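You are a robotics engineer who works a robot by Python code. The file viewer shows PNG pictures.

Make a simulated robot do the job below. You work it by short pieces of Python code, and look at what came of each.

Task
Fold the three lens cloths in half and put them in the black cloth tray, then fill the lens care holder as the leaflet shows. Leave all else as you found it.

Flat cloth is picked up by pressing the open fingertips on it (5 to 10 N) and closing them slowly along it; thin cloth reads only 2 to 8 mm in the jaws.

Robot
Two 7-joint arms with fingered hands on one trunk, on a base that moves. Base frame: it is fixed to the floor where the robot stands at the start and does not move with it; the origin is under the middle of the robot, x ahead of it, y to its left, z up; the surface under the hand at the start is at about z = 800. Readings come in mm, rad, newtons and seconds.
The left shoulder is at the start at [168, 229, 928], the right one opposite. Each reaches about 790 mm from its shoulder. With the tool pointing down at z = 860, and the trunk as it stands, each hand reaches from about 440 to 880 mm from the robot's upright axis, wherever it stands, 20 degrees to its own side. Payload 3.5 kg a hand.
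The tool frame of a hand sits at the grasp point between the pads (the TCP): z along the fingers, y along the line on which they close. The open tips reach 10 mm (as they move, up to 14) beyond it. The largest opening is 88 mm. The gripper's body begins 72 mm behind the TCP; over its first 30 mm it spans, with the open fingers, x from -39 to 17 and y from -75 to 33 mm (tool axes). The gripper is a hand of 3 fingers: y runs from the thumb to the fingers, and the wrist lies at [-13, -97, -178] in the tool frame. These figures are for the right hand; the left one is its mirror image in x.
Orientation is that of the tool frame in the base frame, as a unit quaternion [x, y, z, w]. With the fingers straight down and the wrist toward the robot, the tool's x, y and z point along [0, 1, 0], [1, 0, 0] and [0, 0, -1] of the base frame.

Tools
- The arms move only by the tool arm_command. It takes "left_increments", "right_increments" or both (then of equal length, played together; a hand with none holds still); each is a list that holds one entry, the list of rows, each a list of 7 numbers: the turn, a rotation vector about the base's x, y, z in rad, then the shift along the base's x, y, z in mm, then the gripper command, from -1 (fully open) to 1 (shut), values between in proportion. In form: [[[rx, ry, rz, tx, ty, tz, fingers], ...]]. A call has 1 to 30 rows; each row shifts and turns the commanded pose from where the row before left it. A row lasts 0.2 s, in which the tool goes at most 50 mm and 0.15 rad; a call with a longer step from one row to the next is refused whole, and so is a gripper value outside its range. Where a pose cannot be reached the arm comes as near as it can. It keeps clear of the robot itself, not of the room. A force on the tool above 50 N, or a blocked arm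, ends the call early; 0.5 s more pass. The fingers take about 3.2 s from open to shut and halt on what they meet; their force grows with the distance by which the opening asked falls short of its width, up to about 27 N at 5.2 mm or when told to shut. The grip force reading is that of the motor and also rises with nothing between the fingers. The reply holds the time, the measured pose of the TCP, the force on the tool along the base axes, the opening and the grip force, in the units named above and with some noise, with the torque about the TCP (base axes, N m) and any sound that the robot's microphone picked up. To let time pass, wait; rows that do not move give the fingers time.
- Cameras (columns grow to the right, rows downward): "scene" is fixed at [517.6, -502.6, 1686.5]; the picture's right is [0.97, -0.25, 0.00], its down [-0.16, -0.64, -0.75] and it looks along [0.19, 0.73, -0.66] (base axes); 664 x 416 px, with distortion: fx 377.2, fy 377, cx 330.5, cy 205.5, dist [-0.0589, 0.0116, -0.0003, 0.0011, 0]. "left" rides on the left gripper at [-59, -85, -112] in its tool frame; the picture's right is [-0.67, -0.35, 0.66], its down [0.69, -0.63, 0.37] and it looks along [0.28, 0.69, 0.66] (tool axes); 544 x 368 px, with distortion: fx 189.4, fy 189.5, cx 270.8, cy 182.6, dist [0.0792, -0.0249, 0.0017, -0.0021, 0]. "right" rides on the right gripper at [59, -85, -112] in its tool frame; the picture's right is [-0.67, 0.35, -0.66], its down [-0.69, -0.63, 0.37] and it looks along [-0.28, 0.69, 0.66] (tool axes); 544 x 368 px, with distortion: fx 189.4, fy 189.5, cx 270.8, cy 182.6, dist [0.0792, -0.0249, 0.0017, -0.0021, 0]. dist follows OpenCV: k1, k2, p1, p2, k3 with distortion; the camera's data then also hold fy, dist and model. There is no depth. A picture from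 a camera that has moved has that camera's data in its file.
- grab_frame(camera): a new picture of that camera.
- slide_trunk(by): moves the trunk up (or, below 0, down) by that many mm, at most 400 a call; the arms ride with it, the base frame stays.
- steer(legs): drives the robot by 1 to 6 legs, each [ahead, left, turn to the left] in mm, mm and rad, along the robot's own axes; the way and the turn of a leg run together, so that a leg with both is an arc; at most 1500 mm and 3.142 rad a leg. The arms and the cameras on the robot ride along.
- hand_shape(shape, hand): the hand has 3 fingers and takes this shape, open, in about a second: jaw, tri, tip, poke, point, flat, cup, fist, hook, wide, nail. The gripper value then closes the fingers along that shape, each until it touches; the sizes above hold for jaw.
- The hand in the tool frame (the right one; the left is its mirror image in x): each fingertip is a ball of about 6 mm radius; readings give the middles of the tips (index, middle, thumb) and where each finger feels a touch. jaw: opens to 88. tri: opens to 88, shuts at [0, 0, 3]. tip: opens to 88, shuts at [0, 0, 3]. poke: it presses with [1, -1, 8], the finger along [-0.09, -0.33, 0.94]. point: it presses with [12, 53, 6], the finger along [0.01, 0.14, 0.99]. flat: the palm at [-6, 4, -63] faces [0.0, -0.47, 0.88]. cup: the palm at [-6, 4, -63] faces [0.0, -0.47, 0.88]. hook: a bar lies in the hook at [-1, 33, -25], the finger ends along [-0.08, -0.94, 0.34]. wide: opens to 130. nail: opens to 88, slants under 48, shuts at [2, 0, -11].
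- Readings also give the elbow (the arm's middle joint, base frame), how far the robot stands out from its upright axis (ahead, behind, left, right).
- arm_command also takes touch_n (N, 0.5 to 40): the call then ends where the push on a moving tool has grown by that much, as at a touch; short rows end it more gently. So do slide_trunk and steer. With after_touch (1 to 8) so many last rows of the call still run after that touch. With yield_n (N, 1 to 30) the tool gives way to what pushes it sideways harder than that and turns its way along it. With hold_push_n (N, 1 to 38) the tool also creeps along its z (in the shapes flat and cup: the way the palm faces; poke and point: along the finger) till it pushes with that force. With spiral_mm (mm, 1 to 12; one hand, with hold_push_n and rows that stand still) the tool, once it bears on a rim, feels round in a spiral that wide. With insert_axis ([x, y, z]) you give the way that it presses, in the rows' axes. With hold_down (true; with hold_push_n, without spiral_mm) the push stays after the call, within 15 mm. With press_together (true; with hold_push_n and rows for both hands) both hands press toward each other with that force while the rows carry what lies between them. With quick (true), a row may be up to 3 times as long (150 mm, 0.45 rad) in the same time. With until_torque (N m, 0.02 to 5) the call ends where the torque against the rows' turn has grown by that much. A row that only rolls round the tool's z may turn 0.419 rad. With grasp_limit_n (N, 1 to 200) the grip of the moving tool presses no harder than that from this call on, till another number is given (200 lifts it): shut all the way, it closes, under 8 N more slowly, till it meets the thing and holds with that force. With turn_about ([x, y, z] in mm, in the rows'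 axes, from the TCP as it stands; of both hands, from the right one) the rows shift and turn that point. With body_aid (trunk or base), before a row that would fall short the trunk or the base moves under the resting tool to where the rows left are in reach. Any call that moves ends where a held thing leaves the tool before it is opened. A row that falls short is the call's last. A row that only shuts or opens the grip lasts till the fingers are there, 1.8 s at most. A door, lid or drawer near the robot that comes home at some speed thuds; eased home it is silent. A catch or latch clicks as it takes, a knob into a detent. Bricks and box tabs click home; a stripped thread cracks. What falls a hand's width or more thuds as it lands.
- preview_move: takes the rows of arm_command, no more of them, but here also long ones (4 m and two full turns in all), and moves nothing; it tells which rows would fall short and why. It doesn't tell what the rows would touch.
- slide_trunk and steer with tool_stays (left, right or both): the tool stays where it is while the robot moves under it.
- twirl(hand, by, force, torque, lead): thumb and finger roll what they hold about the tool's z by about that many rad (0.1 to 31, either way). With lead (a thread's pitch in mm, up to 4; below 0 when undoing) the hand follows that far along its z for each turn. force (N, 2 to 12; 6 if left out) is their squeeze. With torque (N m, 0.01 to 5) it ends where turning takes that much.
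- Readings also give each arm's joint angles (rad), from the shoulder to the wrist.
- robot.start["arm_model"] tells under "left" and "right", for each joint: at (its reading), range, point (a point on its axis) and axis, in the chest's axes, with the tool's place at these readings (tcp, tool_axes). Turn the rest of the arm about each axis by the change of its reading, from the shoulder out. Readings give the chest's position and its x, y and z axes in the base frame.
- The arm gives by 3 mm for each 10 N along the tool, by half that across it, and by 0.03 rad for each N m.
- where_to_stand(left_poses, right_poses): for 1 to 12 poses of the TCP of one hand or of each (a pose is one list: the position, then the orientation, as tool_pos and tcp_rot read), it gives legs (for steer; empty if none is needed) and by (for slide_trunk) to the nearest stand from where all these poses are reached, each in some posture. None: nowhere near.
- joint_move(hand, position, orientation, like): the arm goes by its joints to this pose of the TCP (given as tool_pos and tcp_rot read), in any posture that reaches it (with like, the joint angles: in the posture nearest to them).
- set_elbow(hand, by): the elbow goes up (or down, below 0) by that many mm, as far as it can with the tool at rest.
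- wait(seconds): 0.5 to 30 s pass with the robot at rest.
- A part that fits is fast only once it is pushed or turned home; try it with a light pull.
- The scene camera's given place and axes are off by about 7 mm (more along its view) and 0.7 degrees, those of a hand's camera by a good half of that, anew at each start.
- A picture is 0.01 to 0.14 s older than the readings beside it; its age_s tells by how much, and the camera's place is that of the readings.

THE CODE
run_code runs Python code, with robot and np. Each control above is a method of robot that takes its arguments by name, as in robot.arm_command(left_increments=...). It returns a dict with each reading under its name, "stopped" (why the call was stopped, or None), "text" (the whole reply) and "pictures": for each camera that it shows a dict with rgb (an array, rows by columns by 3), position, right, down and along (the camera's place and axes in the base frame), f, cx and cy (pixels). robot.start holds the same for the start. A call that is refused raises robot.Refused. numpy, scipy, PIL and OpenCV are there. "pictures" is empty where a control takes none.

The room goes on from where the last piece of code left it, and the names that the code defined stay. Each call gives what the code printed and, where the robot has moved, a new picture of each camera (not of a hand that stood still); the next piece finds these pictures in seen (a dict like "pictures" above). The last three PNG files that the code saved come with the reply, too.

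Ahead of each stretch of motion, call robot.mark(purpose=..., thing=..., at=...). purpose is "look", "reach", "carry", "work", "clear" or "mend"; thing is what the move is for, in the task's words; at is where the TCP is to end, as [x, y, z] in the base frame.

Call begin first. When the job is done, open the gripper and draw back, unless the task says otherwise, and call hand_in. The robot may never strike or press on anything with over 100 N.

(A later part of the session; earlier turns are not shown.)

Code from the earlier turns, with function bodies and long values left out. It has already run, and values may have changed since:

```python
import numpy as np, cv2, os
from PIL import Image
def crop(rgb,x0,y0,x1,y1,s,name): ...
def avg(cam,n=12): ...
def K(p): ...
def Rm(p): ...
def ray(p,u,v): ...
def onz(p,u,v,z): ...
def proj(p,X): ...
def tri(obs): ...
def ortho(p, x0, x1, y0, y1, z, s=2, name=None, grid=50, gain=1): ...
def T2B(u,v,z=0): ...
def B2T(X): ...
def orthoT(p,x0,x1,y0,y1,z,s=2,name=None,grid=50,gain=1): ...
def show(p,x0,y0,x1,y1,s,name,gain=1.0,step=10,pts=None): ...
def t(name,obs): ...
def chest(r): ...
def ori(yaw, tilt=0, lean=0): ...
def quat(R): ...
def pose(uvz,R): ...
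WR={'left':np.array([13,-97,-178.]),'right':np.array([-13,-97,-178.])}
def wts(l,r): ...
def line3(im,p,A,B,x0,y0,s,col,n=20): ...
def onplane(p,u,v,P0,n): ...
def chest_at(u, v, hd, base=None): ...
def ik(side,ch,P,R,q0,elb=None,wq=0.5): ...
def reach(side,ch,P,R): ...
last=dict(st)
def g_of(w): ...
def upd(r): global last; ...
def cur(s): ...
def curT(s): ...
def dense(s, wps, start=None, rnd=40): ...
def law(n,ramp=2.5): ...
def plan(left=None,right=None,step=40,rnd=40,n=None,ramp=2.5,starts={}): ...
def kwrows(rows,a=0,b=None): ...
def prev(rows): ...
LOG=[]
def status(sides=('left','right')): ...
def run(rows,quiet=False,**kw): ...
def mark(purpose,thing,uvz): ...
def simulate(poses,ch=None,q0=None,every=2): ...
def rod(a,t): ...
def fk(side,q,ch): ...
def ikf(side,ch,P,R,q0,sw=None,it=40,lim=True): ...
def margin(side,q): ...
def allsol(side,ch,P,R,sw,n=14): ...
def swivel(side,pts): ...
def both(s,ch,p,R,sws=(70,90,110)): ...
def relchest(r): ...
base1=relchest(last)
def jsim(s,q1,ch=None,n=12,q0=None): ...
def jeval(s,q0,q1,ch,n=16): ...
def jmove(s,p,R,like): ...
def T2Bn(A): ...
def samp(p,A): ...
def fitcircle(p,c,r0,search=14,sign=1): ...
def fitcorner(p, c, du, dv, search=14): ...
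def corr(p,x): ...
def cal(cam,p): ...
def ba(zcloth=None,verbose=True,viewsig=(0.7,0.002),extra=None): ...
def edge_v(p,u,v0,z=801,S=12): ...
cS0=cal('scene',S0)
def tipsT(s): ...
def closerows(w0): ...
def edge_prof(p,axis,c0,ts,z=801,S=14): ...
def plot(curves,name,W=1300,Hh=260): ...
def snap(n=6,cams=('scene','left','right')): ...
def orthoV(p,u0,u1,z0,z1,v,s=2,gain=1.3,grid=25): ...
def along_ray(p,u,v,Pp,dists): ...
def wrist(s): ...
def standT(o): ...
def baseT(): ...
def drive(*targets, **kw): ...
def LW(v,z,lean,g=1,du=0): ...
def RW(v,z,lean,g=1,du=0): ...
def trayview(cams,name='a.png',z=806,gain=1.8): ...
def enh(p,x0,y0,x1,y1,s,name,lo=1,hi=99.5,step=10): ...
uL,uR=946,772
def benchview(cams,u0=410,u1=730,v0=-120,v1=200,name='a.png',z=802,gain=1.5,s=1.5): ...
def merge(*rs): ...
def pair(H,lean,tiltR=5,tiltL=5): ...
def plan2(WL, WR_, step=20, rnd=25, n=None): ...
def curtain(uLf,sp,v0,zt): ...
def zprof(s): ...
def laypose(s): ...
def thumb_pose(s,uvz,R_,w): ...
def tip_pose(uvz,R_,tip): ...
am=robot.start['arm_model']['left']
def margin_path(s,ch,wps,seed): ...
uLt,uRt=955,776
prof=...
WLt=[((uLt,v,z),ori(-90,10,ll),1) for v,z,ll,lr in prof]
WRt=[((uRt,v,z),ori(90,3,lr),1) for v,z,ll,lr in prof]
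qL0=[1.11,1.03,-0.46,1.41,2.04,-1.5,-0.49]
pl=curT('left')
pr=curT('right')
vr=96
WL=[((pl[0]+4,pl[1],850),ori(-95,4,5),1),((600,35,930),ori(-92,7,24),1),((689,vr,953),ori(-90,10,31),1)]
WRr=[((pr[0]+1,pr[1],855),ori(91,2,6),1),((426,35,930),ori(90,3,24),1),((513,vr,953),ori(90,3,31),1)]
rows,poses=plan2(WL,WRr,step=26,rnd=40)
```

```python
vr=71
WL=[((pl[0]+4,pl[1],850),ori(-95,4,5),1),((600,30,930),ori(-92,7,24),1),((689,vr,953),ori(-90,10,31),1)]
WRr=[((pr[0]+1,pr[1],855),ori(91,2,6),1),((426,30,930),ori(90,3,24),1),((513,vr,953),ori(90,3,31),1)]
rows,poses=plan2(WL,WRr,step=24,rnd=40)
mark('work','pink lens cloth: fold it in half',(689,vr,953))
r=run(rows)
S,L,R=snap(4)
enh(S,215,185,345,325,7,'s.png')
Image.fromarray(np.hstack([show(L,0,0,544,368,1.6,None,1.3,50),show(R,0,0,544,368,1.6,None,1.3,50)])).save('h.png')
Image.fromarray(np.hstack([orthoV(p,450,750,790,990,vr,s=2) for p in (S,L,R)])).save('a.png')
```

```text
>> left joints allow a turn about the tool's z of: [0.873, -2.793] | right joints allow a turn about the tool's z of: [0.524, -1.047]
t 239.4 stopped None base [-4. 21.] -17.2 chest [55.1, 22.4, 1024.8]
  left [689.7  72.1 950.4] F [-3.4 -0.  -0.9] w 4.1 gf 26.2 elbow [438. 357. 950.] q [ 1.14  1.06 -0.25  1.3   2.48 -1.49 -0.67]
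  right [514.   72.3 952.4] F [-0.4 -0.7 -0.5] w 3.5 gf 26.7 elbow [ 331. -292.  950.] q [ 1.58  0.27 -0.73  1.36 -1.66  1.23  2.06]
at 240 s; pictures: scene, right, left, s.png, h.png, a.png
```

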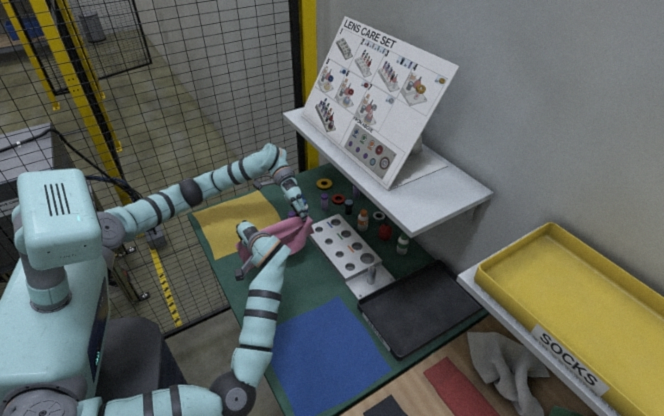

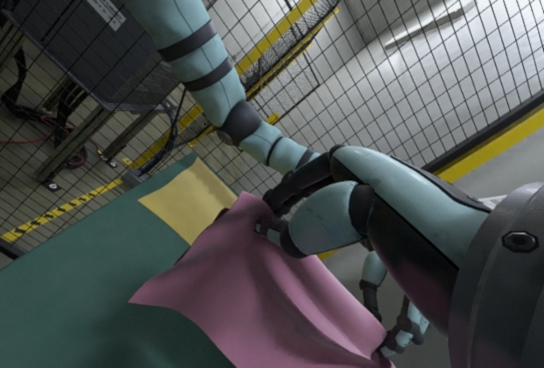

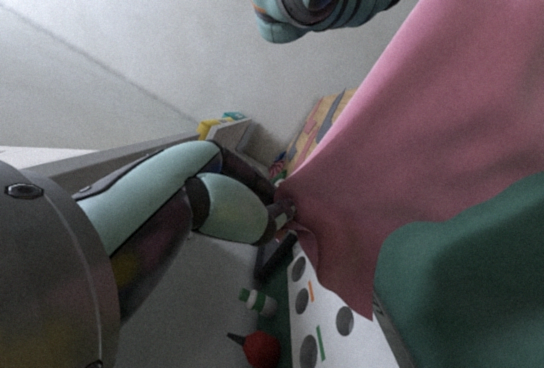

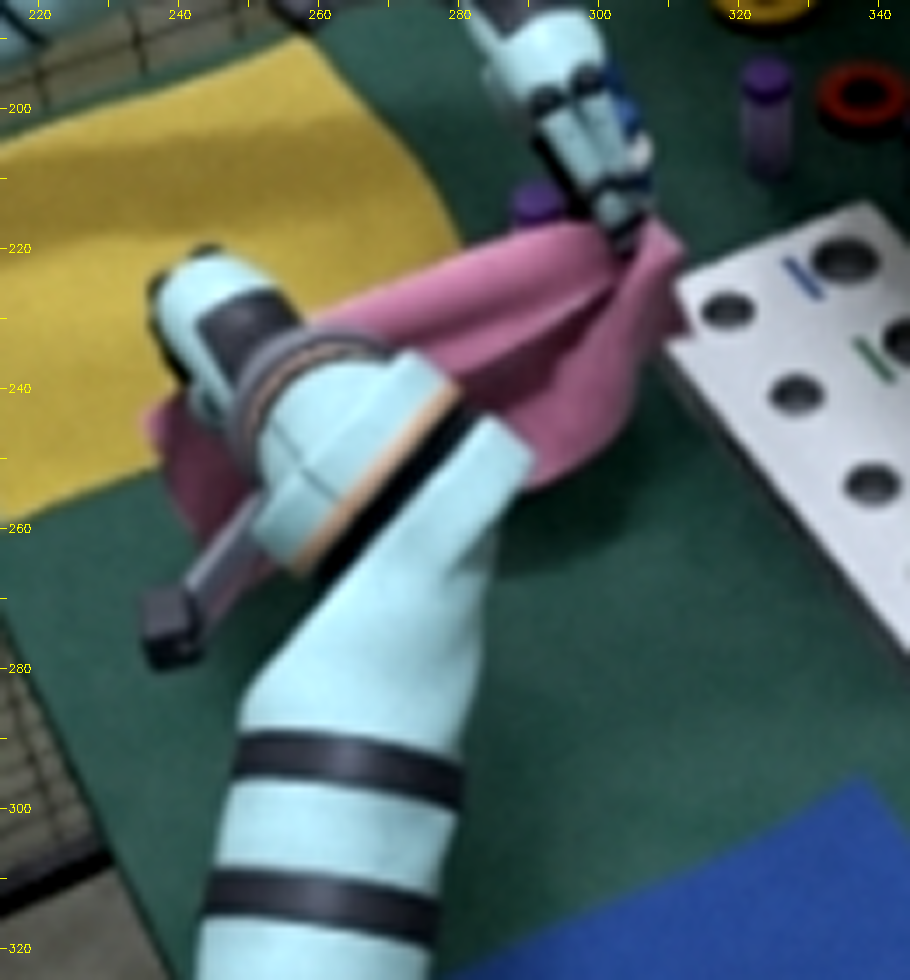

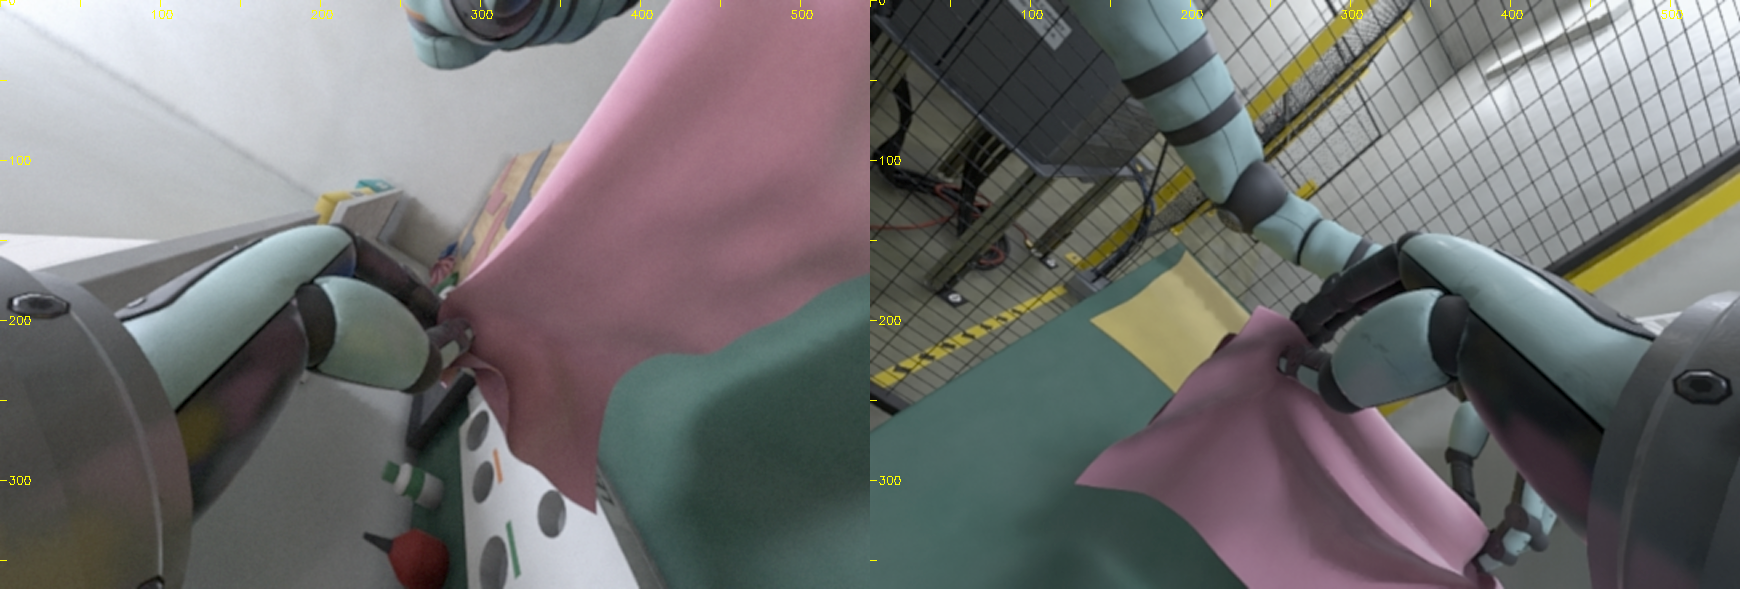

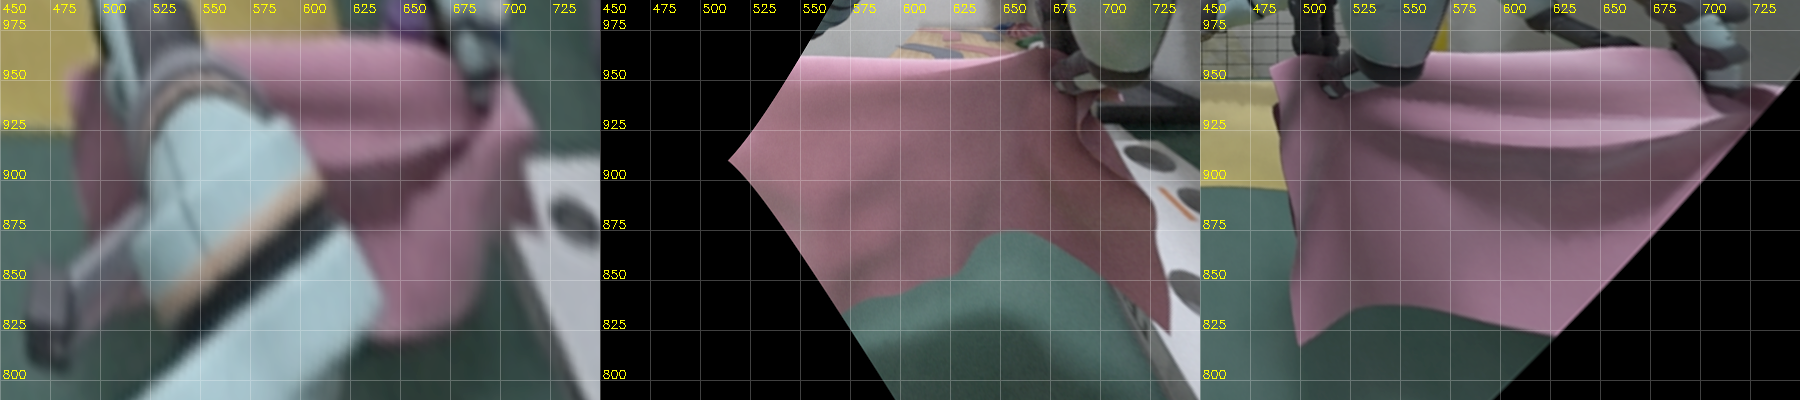

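```python
enh(S,280,205,325,265,16,'s.png',step=5); enh(L,260,170,460,340,5,'l.png',step=10)
t('B',[(L,372,320),(S,312.5,232.5)])
t('A',[(R,129,302),(S,241,277)])
for z in (830,850,870): print(z,[np.round(B2T(onz(S,x,y,z))) for x,y in ((290,254),(298,251),(304,243),(306,234),(312.5,232.5))])
```

```text
B [722.  90. 850.] [array([-5.6,  2.3]), array([-1.1,  1.1])]
A [469.  -4. 917.] [array([-28.2,   9.9]), array([ 0.9, -2.8])]
830 [array([635.,  66., 830.]), array([661.,  64., 830.]), array([692.,  84., 830.]), array([716., 114., 830.]), array([737., 110., 830.])]
850 [array([628.,  49., 850.]), array([654.,  48., 850.]), array([684.,  67., 850.]), array([707.,  97., 850.]), array([728.,  92., 850.])]
870 [array([621.,  33., 870.]), array([646.,  31., 870.]), array([676.,  50., 870.]), array([699.,  80., 870.]), array([719.,  75., 870.])]
at 240 s; pictures: s.png, l.png
```

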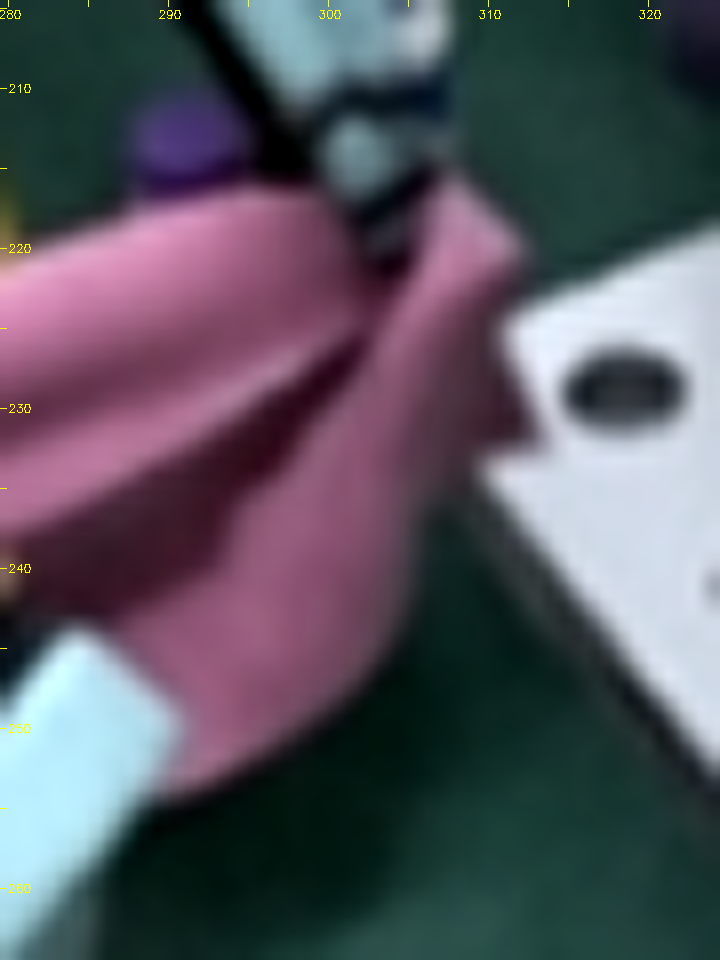

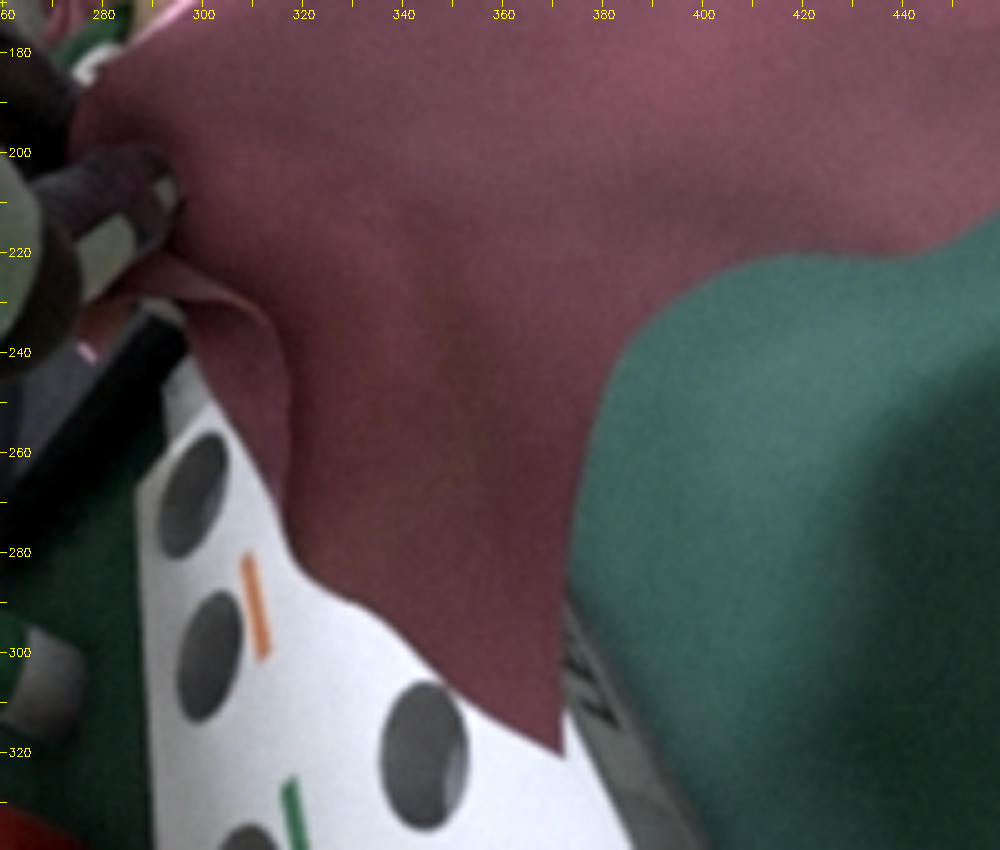

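```python
mark('carry','pink lens cloth to the cloth tray',(955,-165,953))
r=drive((25,-215),(262,-215))
S,L,R=snap(4)
enh(S,300,190,500,370,5,'s.png')
Image.fromarray(np.hstack([show(L,0,0,544,368,1.6,None,1.3,50),show(R,0,0,544,368,1.6,None,1.3,50)])).save('h.png')
vv=curT('left')[1]
Image.fromarray(np.hstack([orthoV(p,710,1030,790,990,vv,s=1.8) for p in (S,L,R)])).save('a.png')
```

```text
legs [[  97.57 -216.93    0.  ]
 [ 226.42   70.03    0.  ]] took 4.6 []
t 244.0 stopped None base [ 263. -216.] -17.5 chest [383.1, -127.5, 1024.8]
  left [ 958.2 -170.3  950.7] F [-0.6  1.4 -1.8] w 4.1 gf 27.4 elbow [707. 116. 950.] q [ 1.14  1.06 -0.25  1.31  2.48 -1.48 -0.67]
  right [ 782.8 -170.   952.9] F [ 0.3 -0.8 -0.6] w 3.5 gf 26.7 elbow [ 599. -534.  949.] q [ 1.57  0.27 -0.72  1.36 -1.66  1.22  2.06]
at 245 s; pictures: scene, right, left, s.png, h.png, a.png
```

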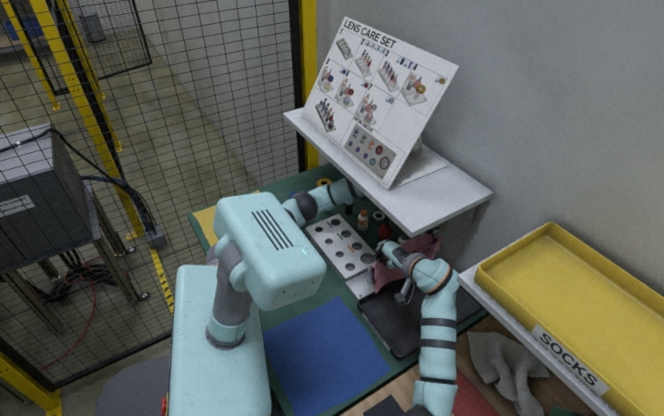

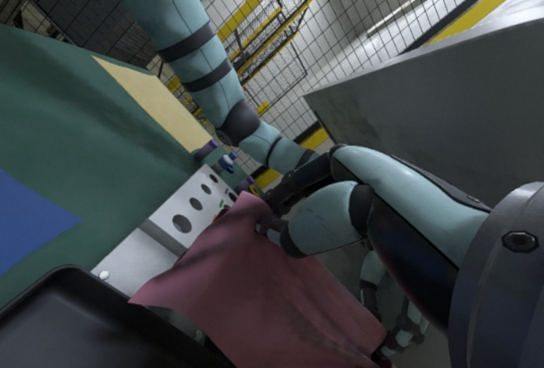

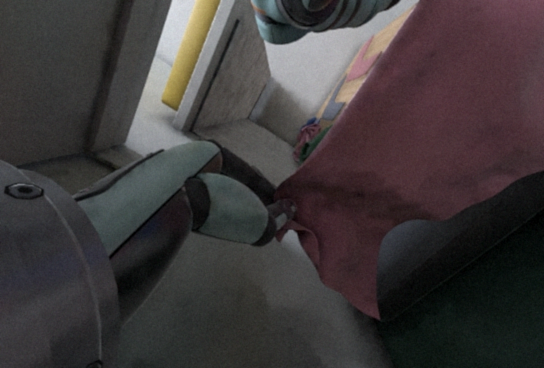

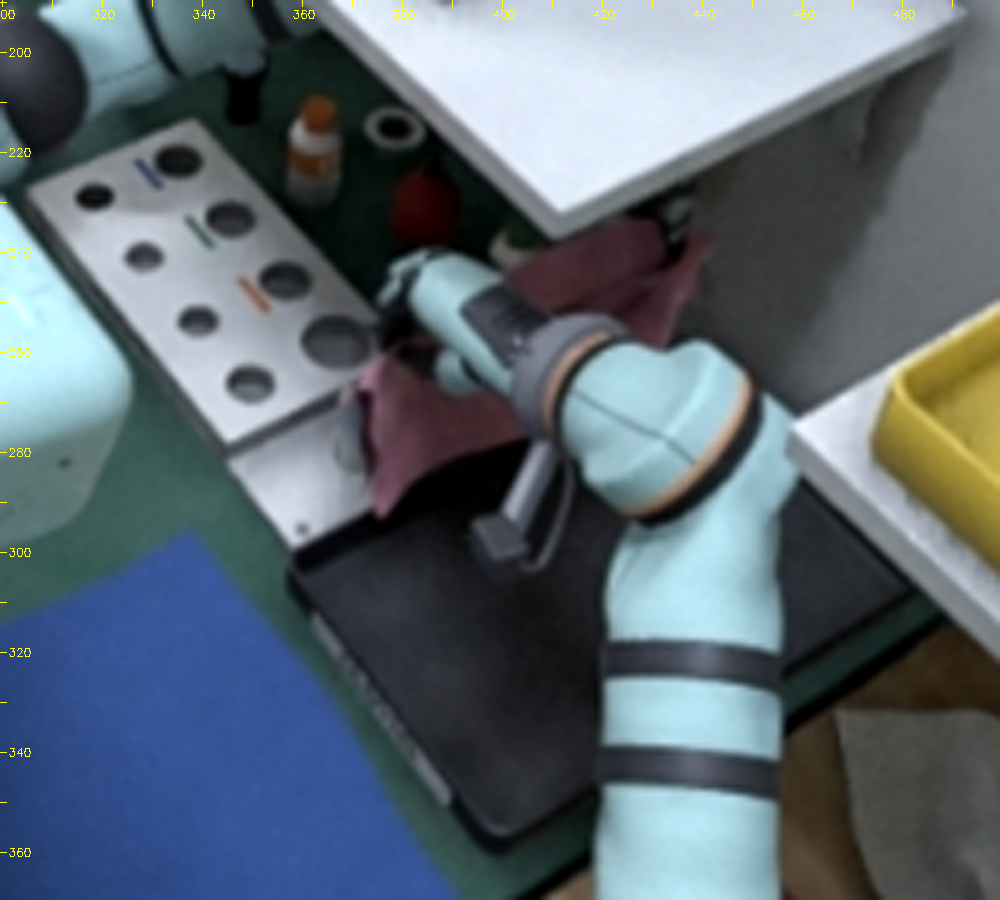

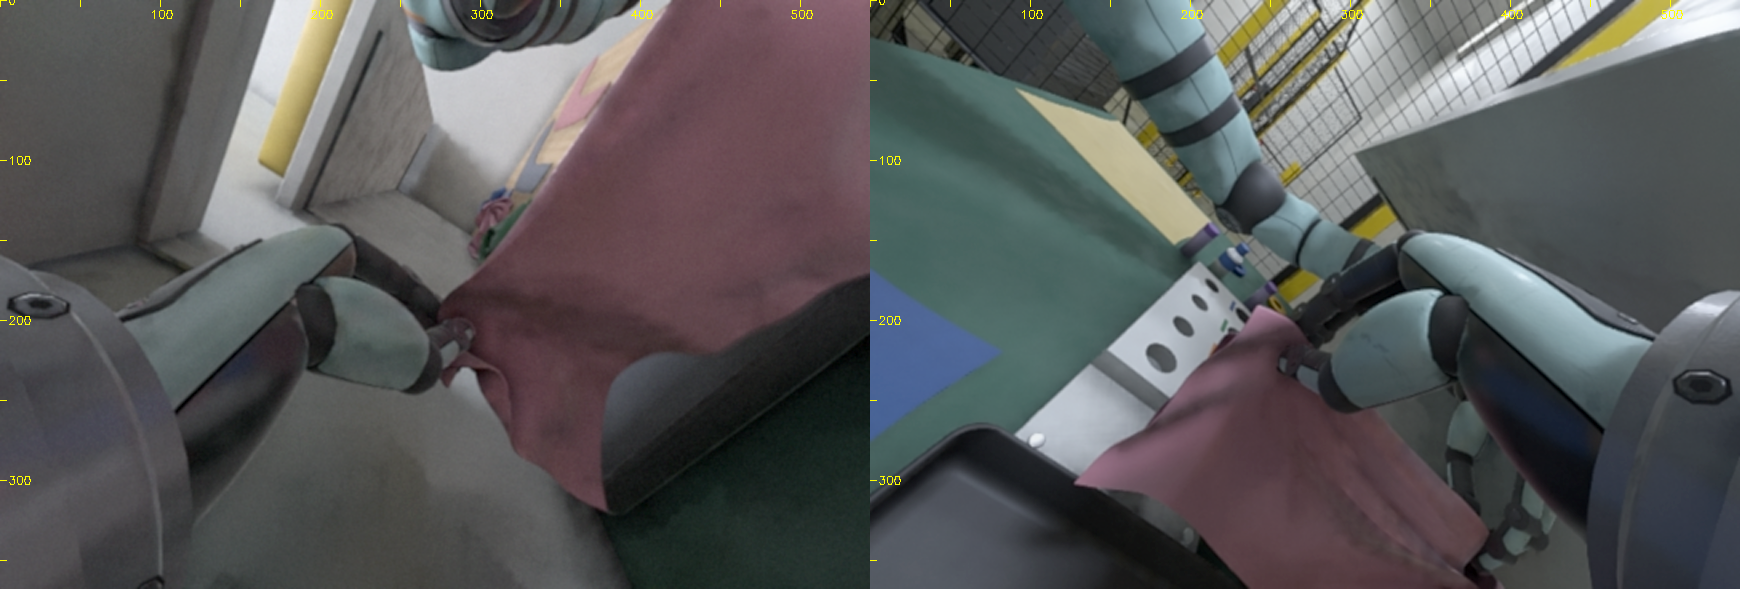

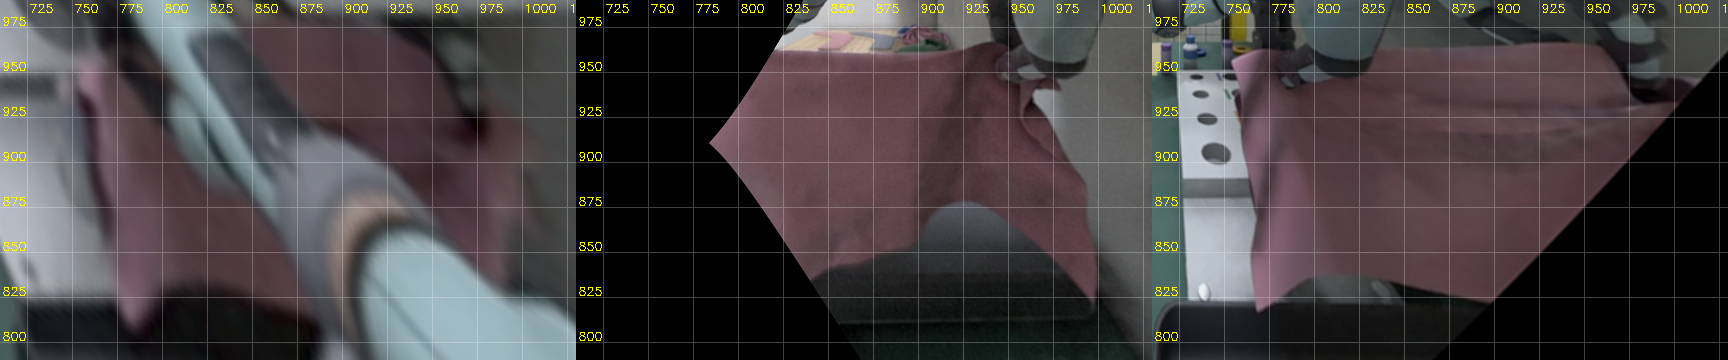

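```python
t('A',[(R,128,302),(S,375.8,293.2)])
t('hemR',[(R,178,298),(S,388,281)])
t('hemR2',[(R,236,366),(S,404,278)])
trayview([S,L,R],'a.png',z=818,gain=2.2)
```

```text
A [ 760. -193.  852.] [array([ 1.1, -0.6]), array([-0. ,  0.2])]
hemR [ 776. -210.  904.] [array([14.6, -1.6]), array([-1.6,  2.6])]
hemR2 [ 843. -207.  877.] [array([-0. , -2.9]), array([0.5, 0.3])]
at 245 s; pictures: a.png
```

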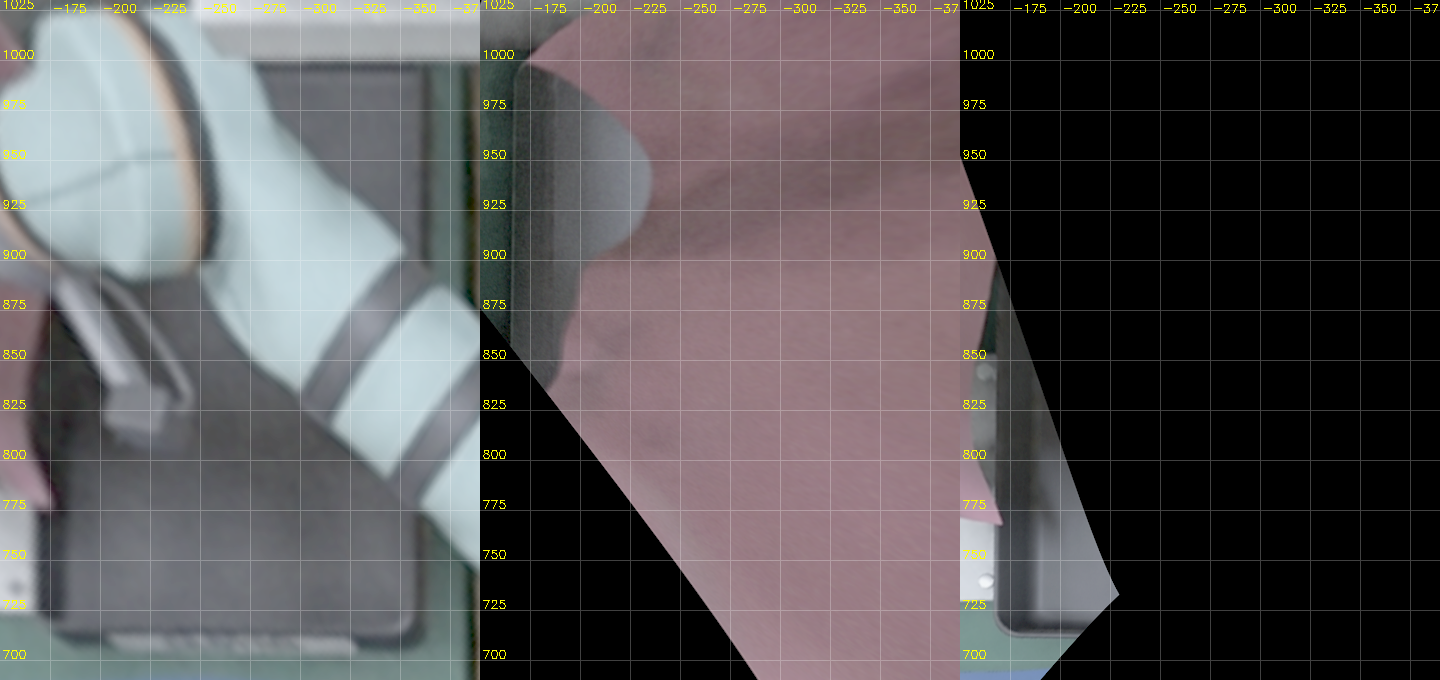

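```python
Image.fromarray(np.hstack([orthoT(p,690,1030,-390,-150,818,2,None,gain=2.0,grid=25) for p in (cS0,S)])).save('a.png')
enh(cS0,345,245,500,370,6,'s.png')
```

```text
at 245 s; pictures: a.png, s.png
```

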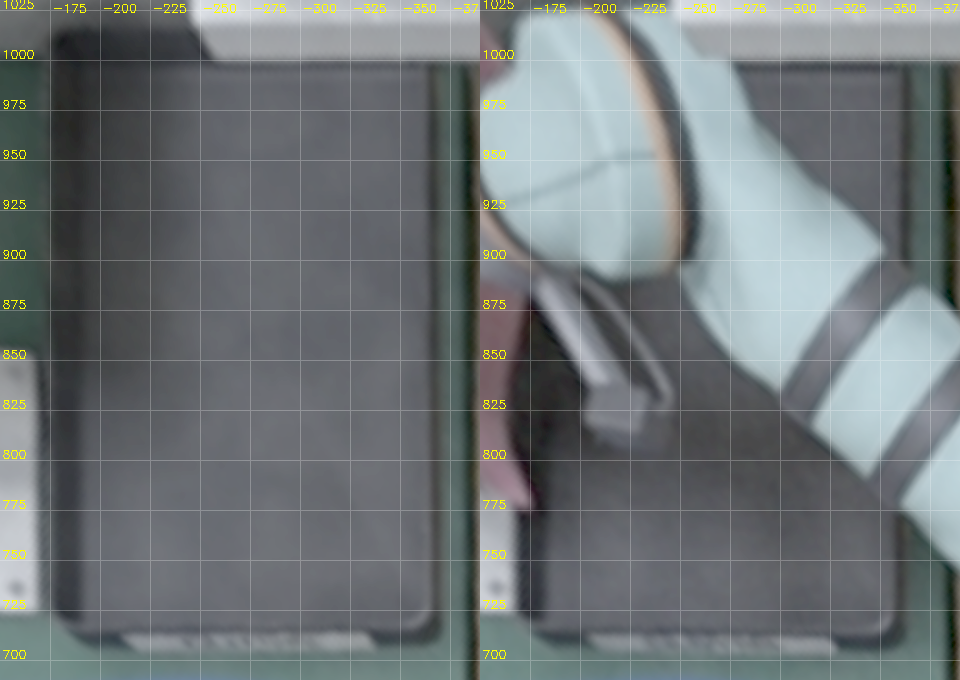

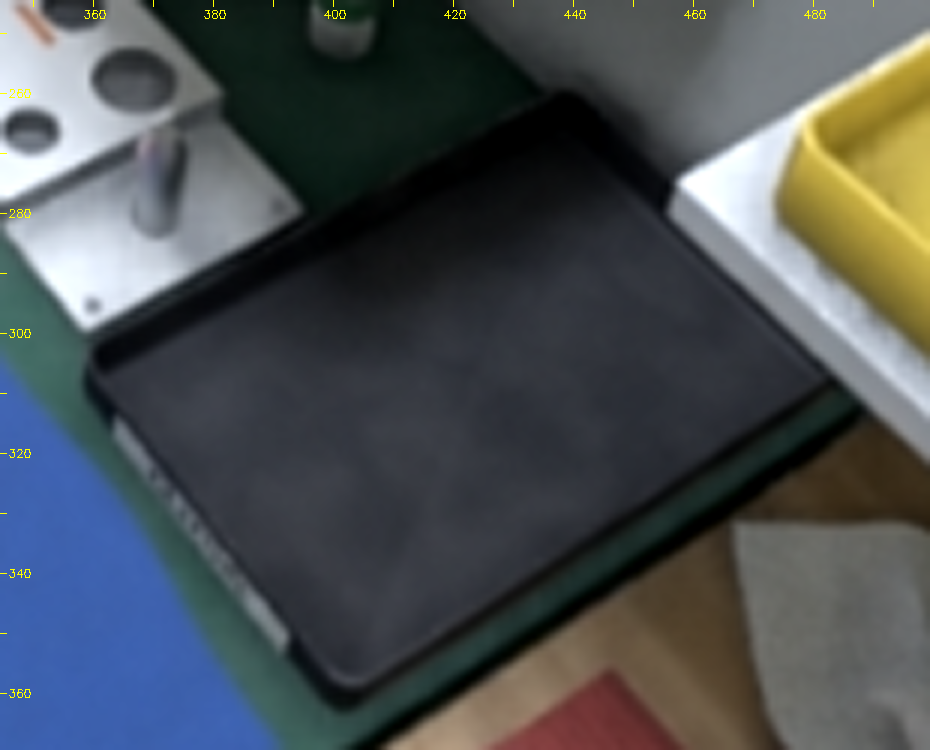

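```python
uLt,uRt=953,774
prof=[(-141,942,29,30),(-141,909,21,25),(-176,909,20,25),(-206,897,14,25),(-236,871,3,25),(-261,848,-5,25),(-277,833,-9,25),(-308,824,-10,25)]
WLt=[((uLt,v,z),ori(-90,10,ll),1) for v,z,ll,lr in prof]; WRt=[((uRt,v,z),ori(90,3,lr),1) for v,z,ll,lr in prof]
rows,poses=plan2(WLt,WRt,step=16,rnd=12)
o=prev(rows)
print(max(B2T(p+r_@WR['left'])[2] for p,r_ in poses['left']) if isinstance(WR,dict) else WR)
mark('carry','pink lens cloth to the cloth tray',(uLt,-308,824))
if 'every row' in o['text']: r=run(rows)
S,L,R=snap(4)
enh(S,340,220,510,370,6,'s.png')
Image.fromarray(np.hstack([show(L,0,0,544,368,1.6,None,1.5,50),show(R,0,0,544,368,1.6,None,1.5,50)])).save('h.png')
trayview([S,L,R],'a.png',z=807,gain=1.8)
```

```text
preview: 19 rows every row is in reach
left fingertips at the last pose, as now bent (base frame): [[1002.0, -21.0, 818.0], [1007.0, -5.0, 827.0], [996.0, -17.0, 824.0]]
right fingertips at the last pose, as now bent (base frame): [[823.0, -60.0, 822.0], [834.0, -55.0, 824.0], [832.0, -67.0, 822.0]]
1054.2563580747333
   >> left joints allow a turn about the tool's z of: [0.698, -2.793] | right joints allow a turn about the tool's z of: [1.047, -6.283]
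t 249.6 stopped None base [ 263. -216.] -17.5 chest [383.6, -128.7, 1024.7]
  left [ 952.5 -308.4  823.4] F [-0.8  1.2 -0.3] w 2.8 gf 27.0 elbow [750. -21. 968.] q [ 1.5   0.72 -0.81  1.19  1.81 -1.54 -0.18]
  right [ 773.9 -308.6  823.6] F [ 0.4  0.4 -0.3] w 3.5 gf 27.2 elbow [ 541. -627.  896.] q [ 1.3   0.56 -0.79  1.48 -1.58  1.3   1.74]
at 250 s; pictures: scene, right, left, s.png, h.png, a.png
```

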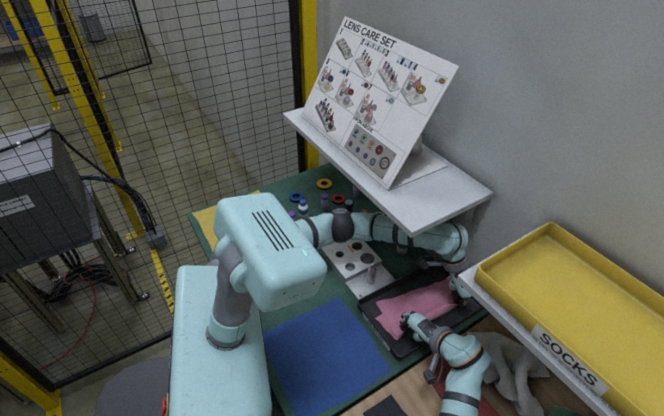

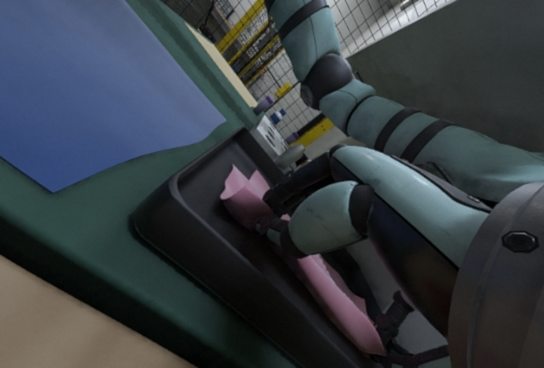

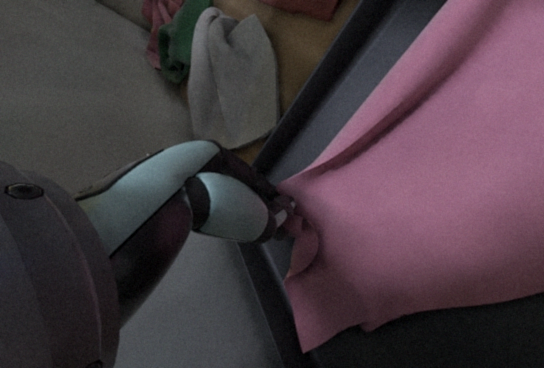

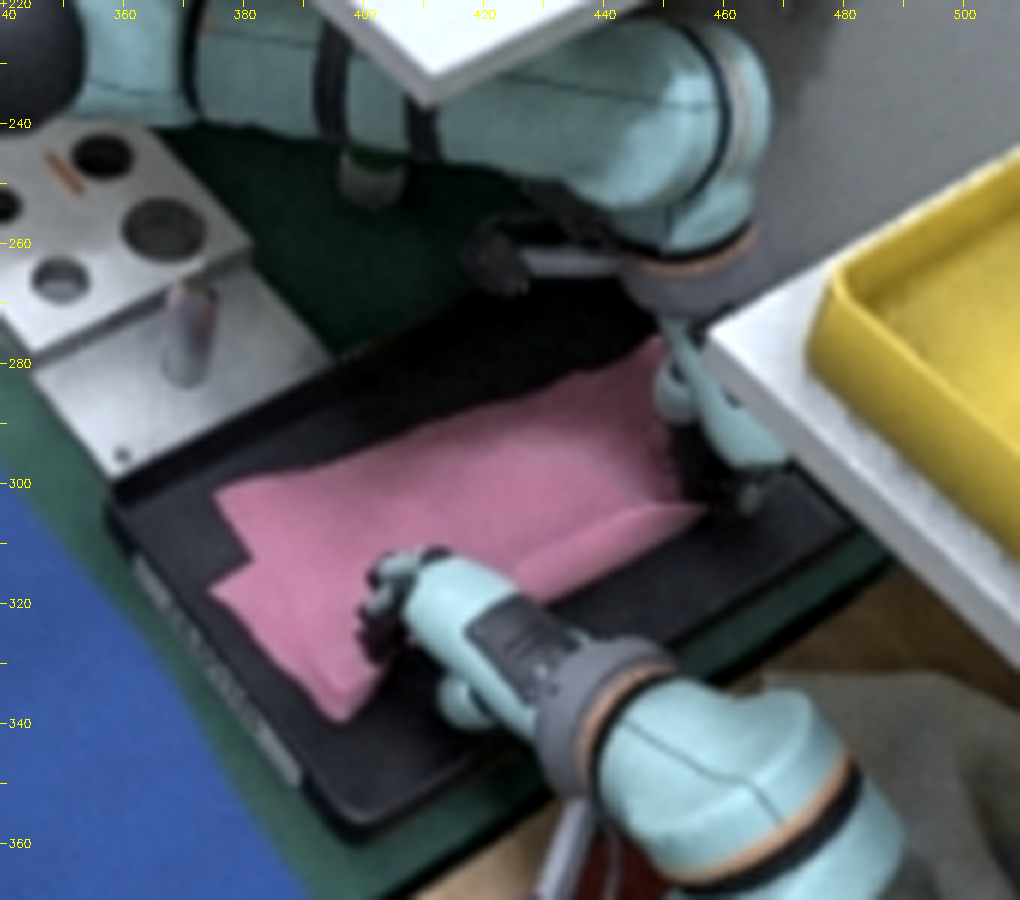

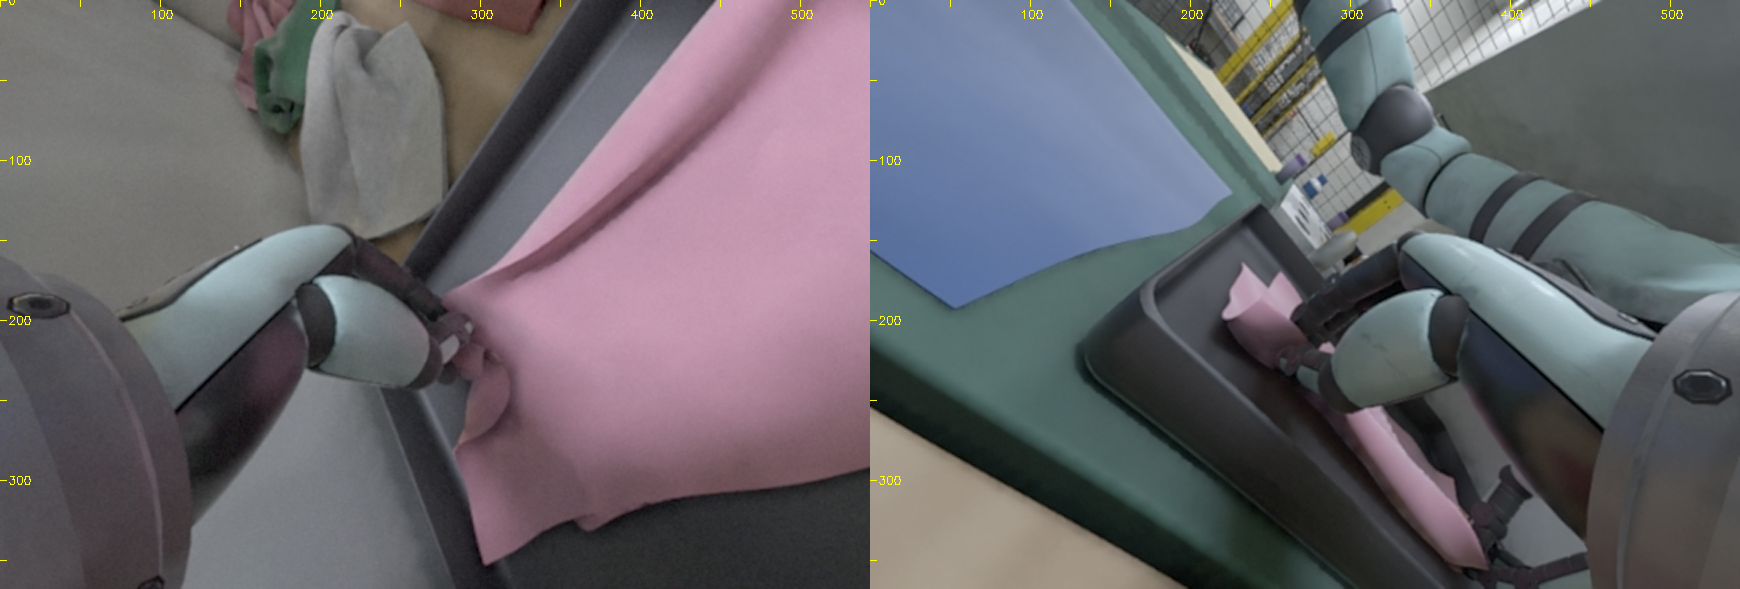

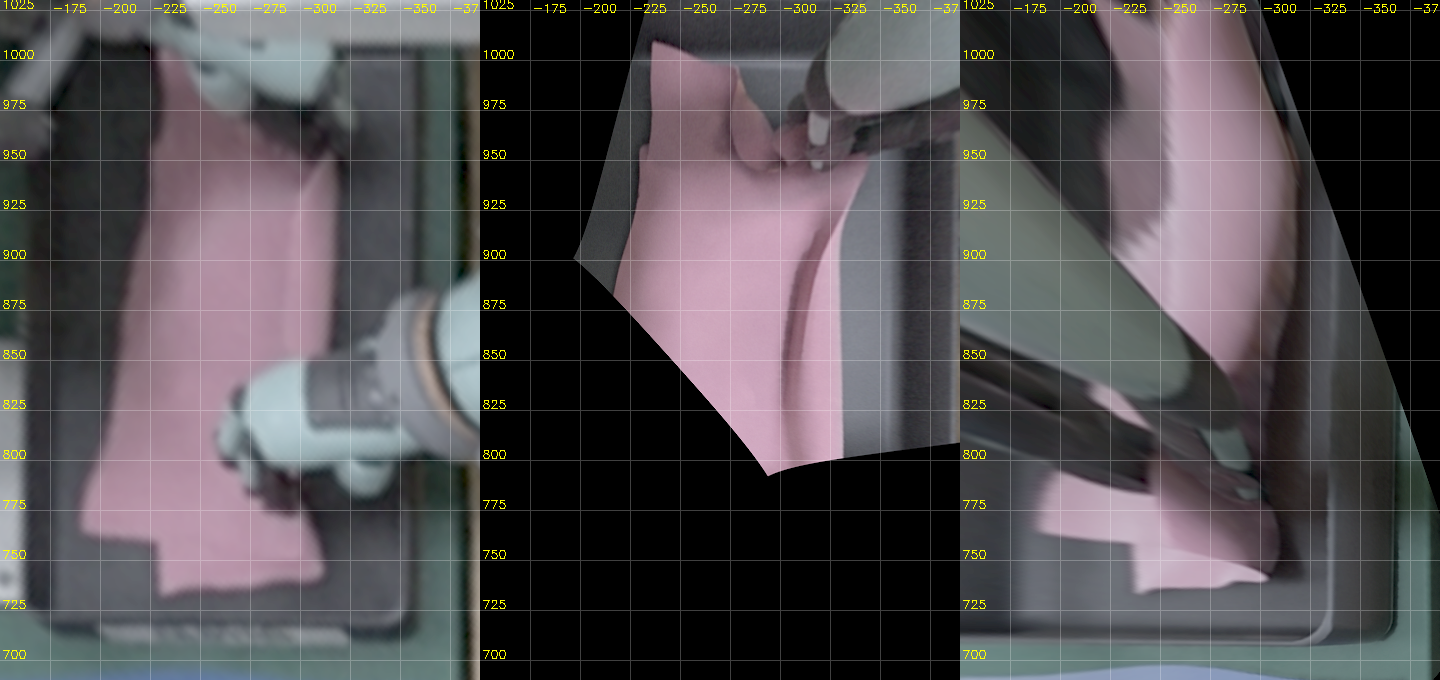

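```python
S,L,R=snap(10)
enh(L,260,170,460,368,5,'l.png',step=10); enh(R,205,150,310,250,9,'r.png',step=10); enh(S,362,280,420,345,14,'s.png',step=5)
```

```text
at 250 s; pictures: l.png, r.png, s.png
```

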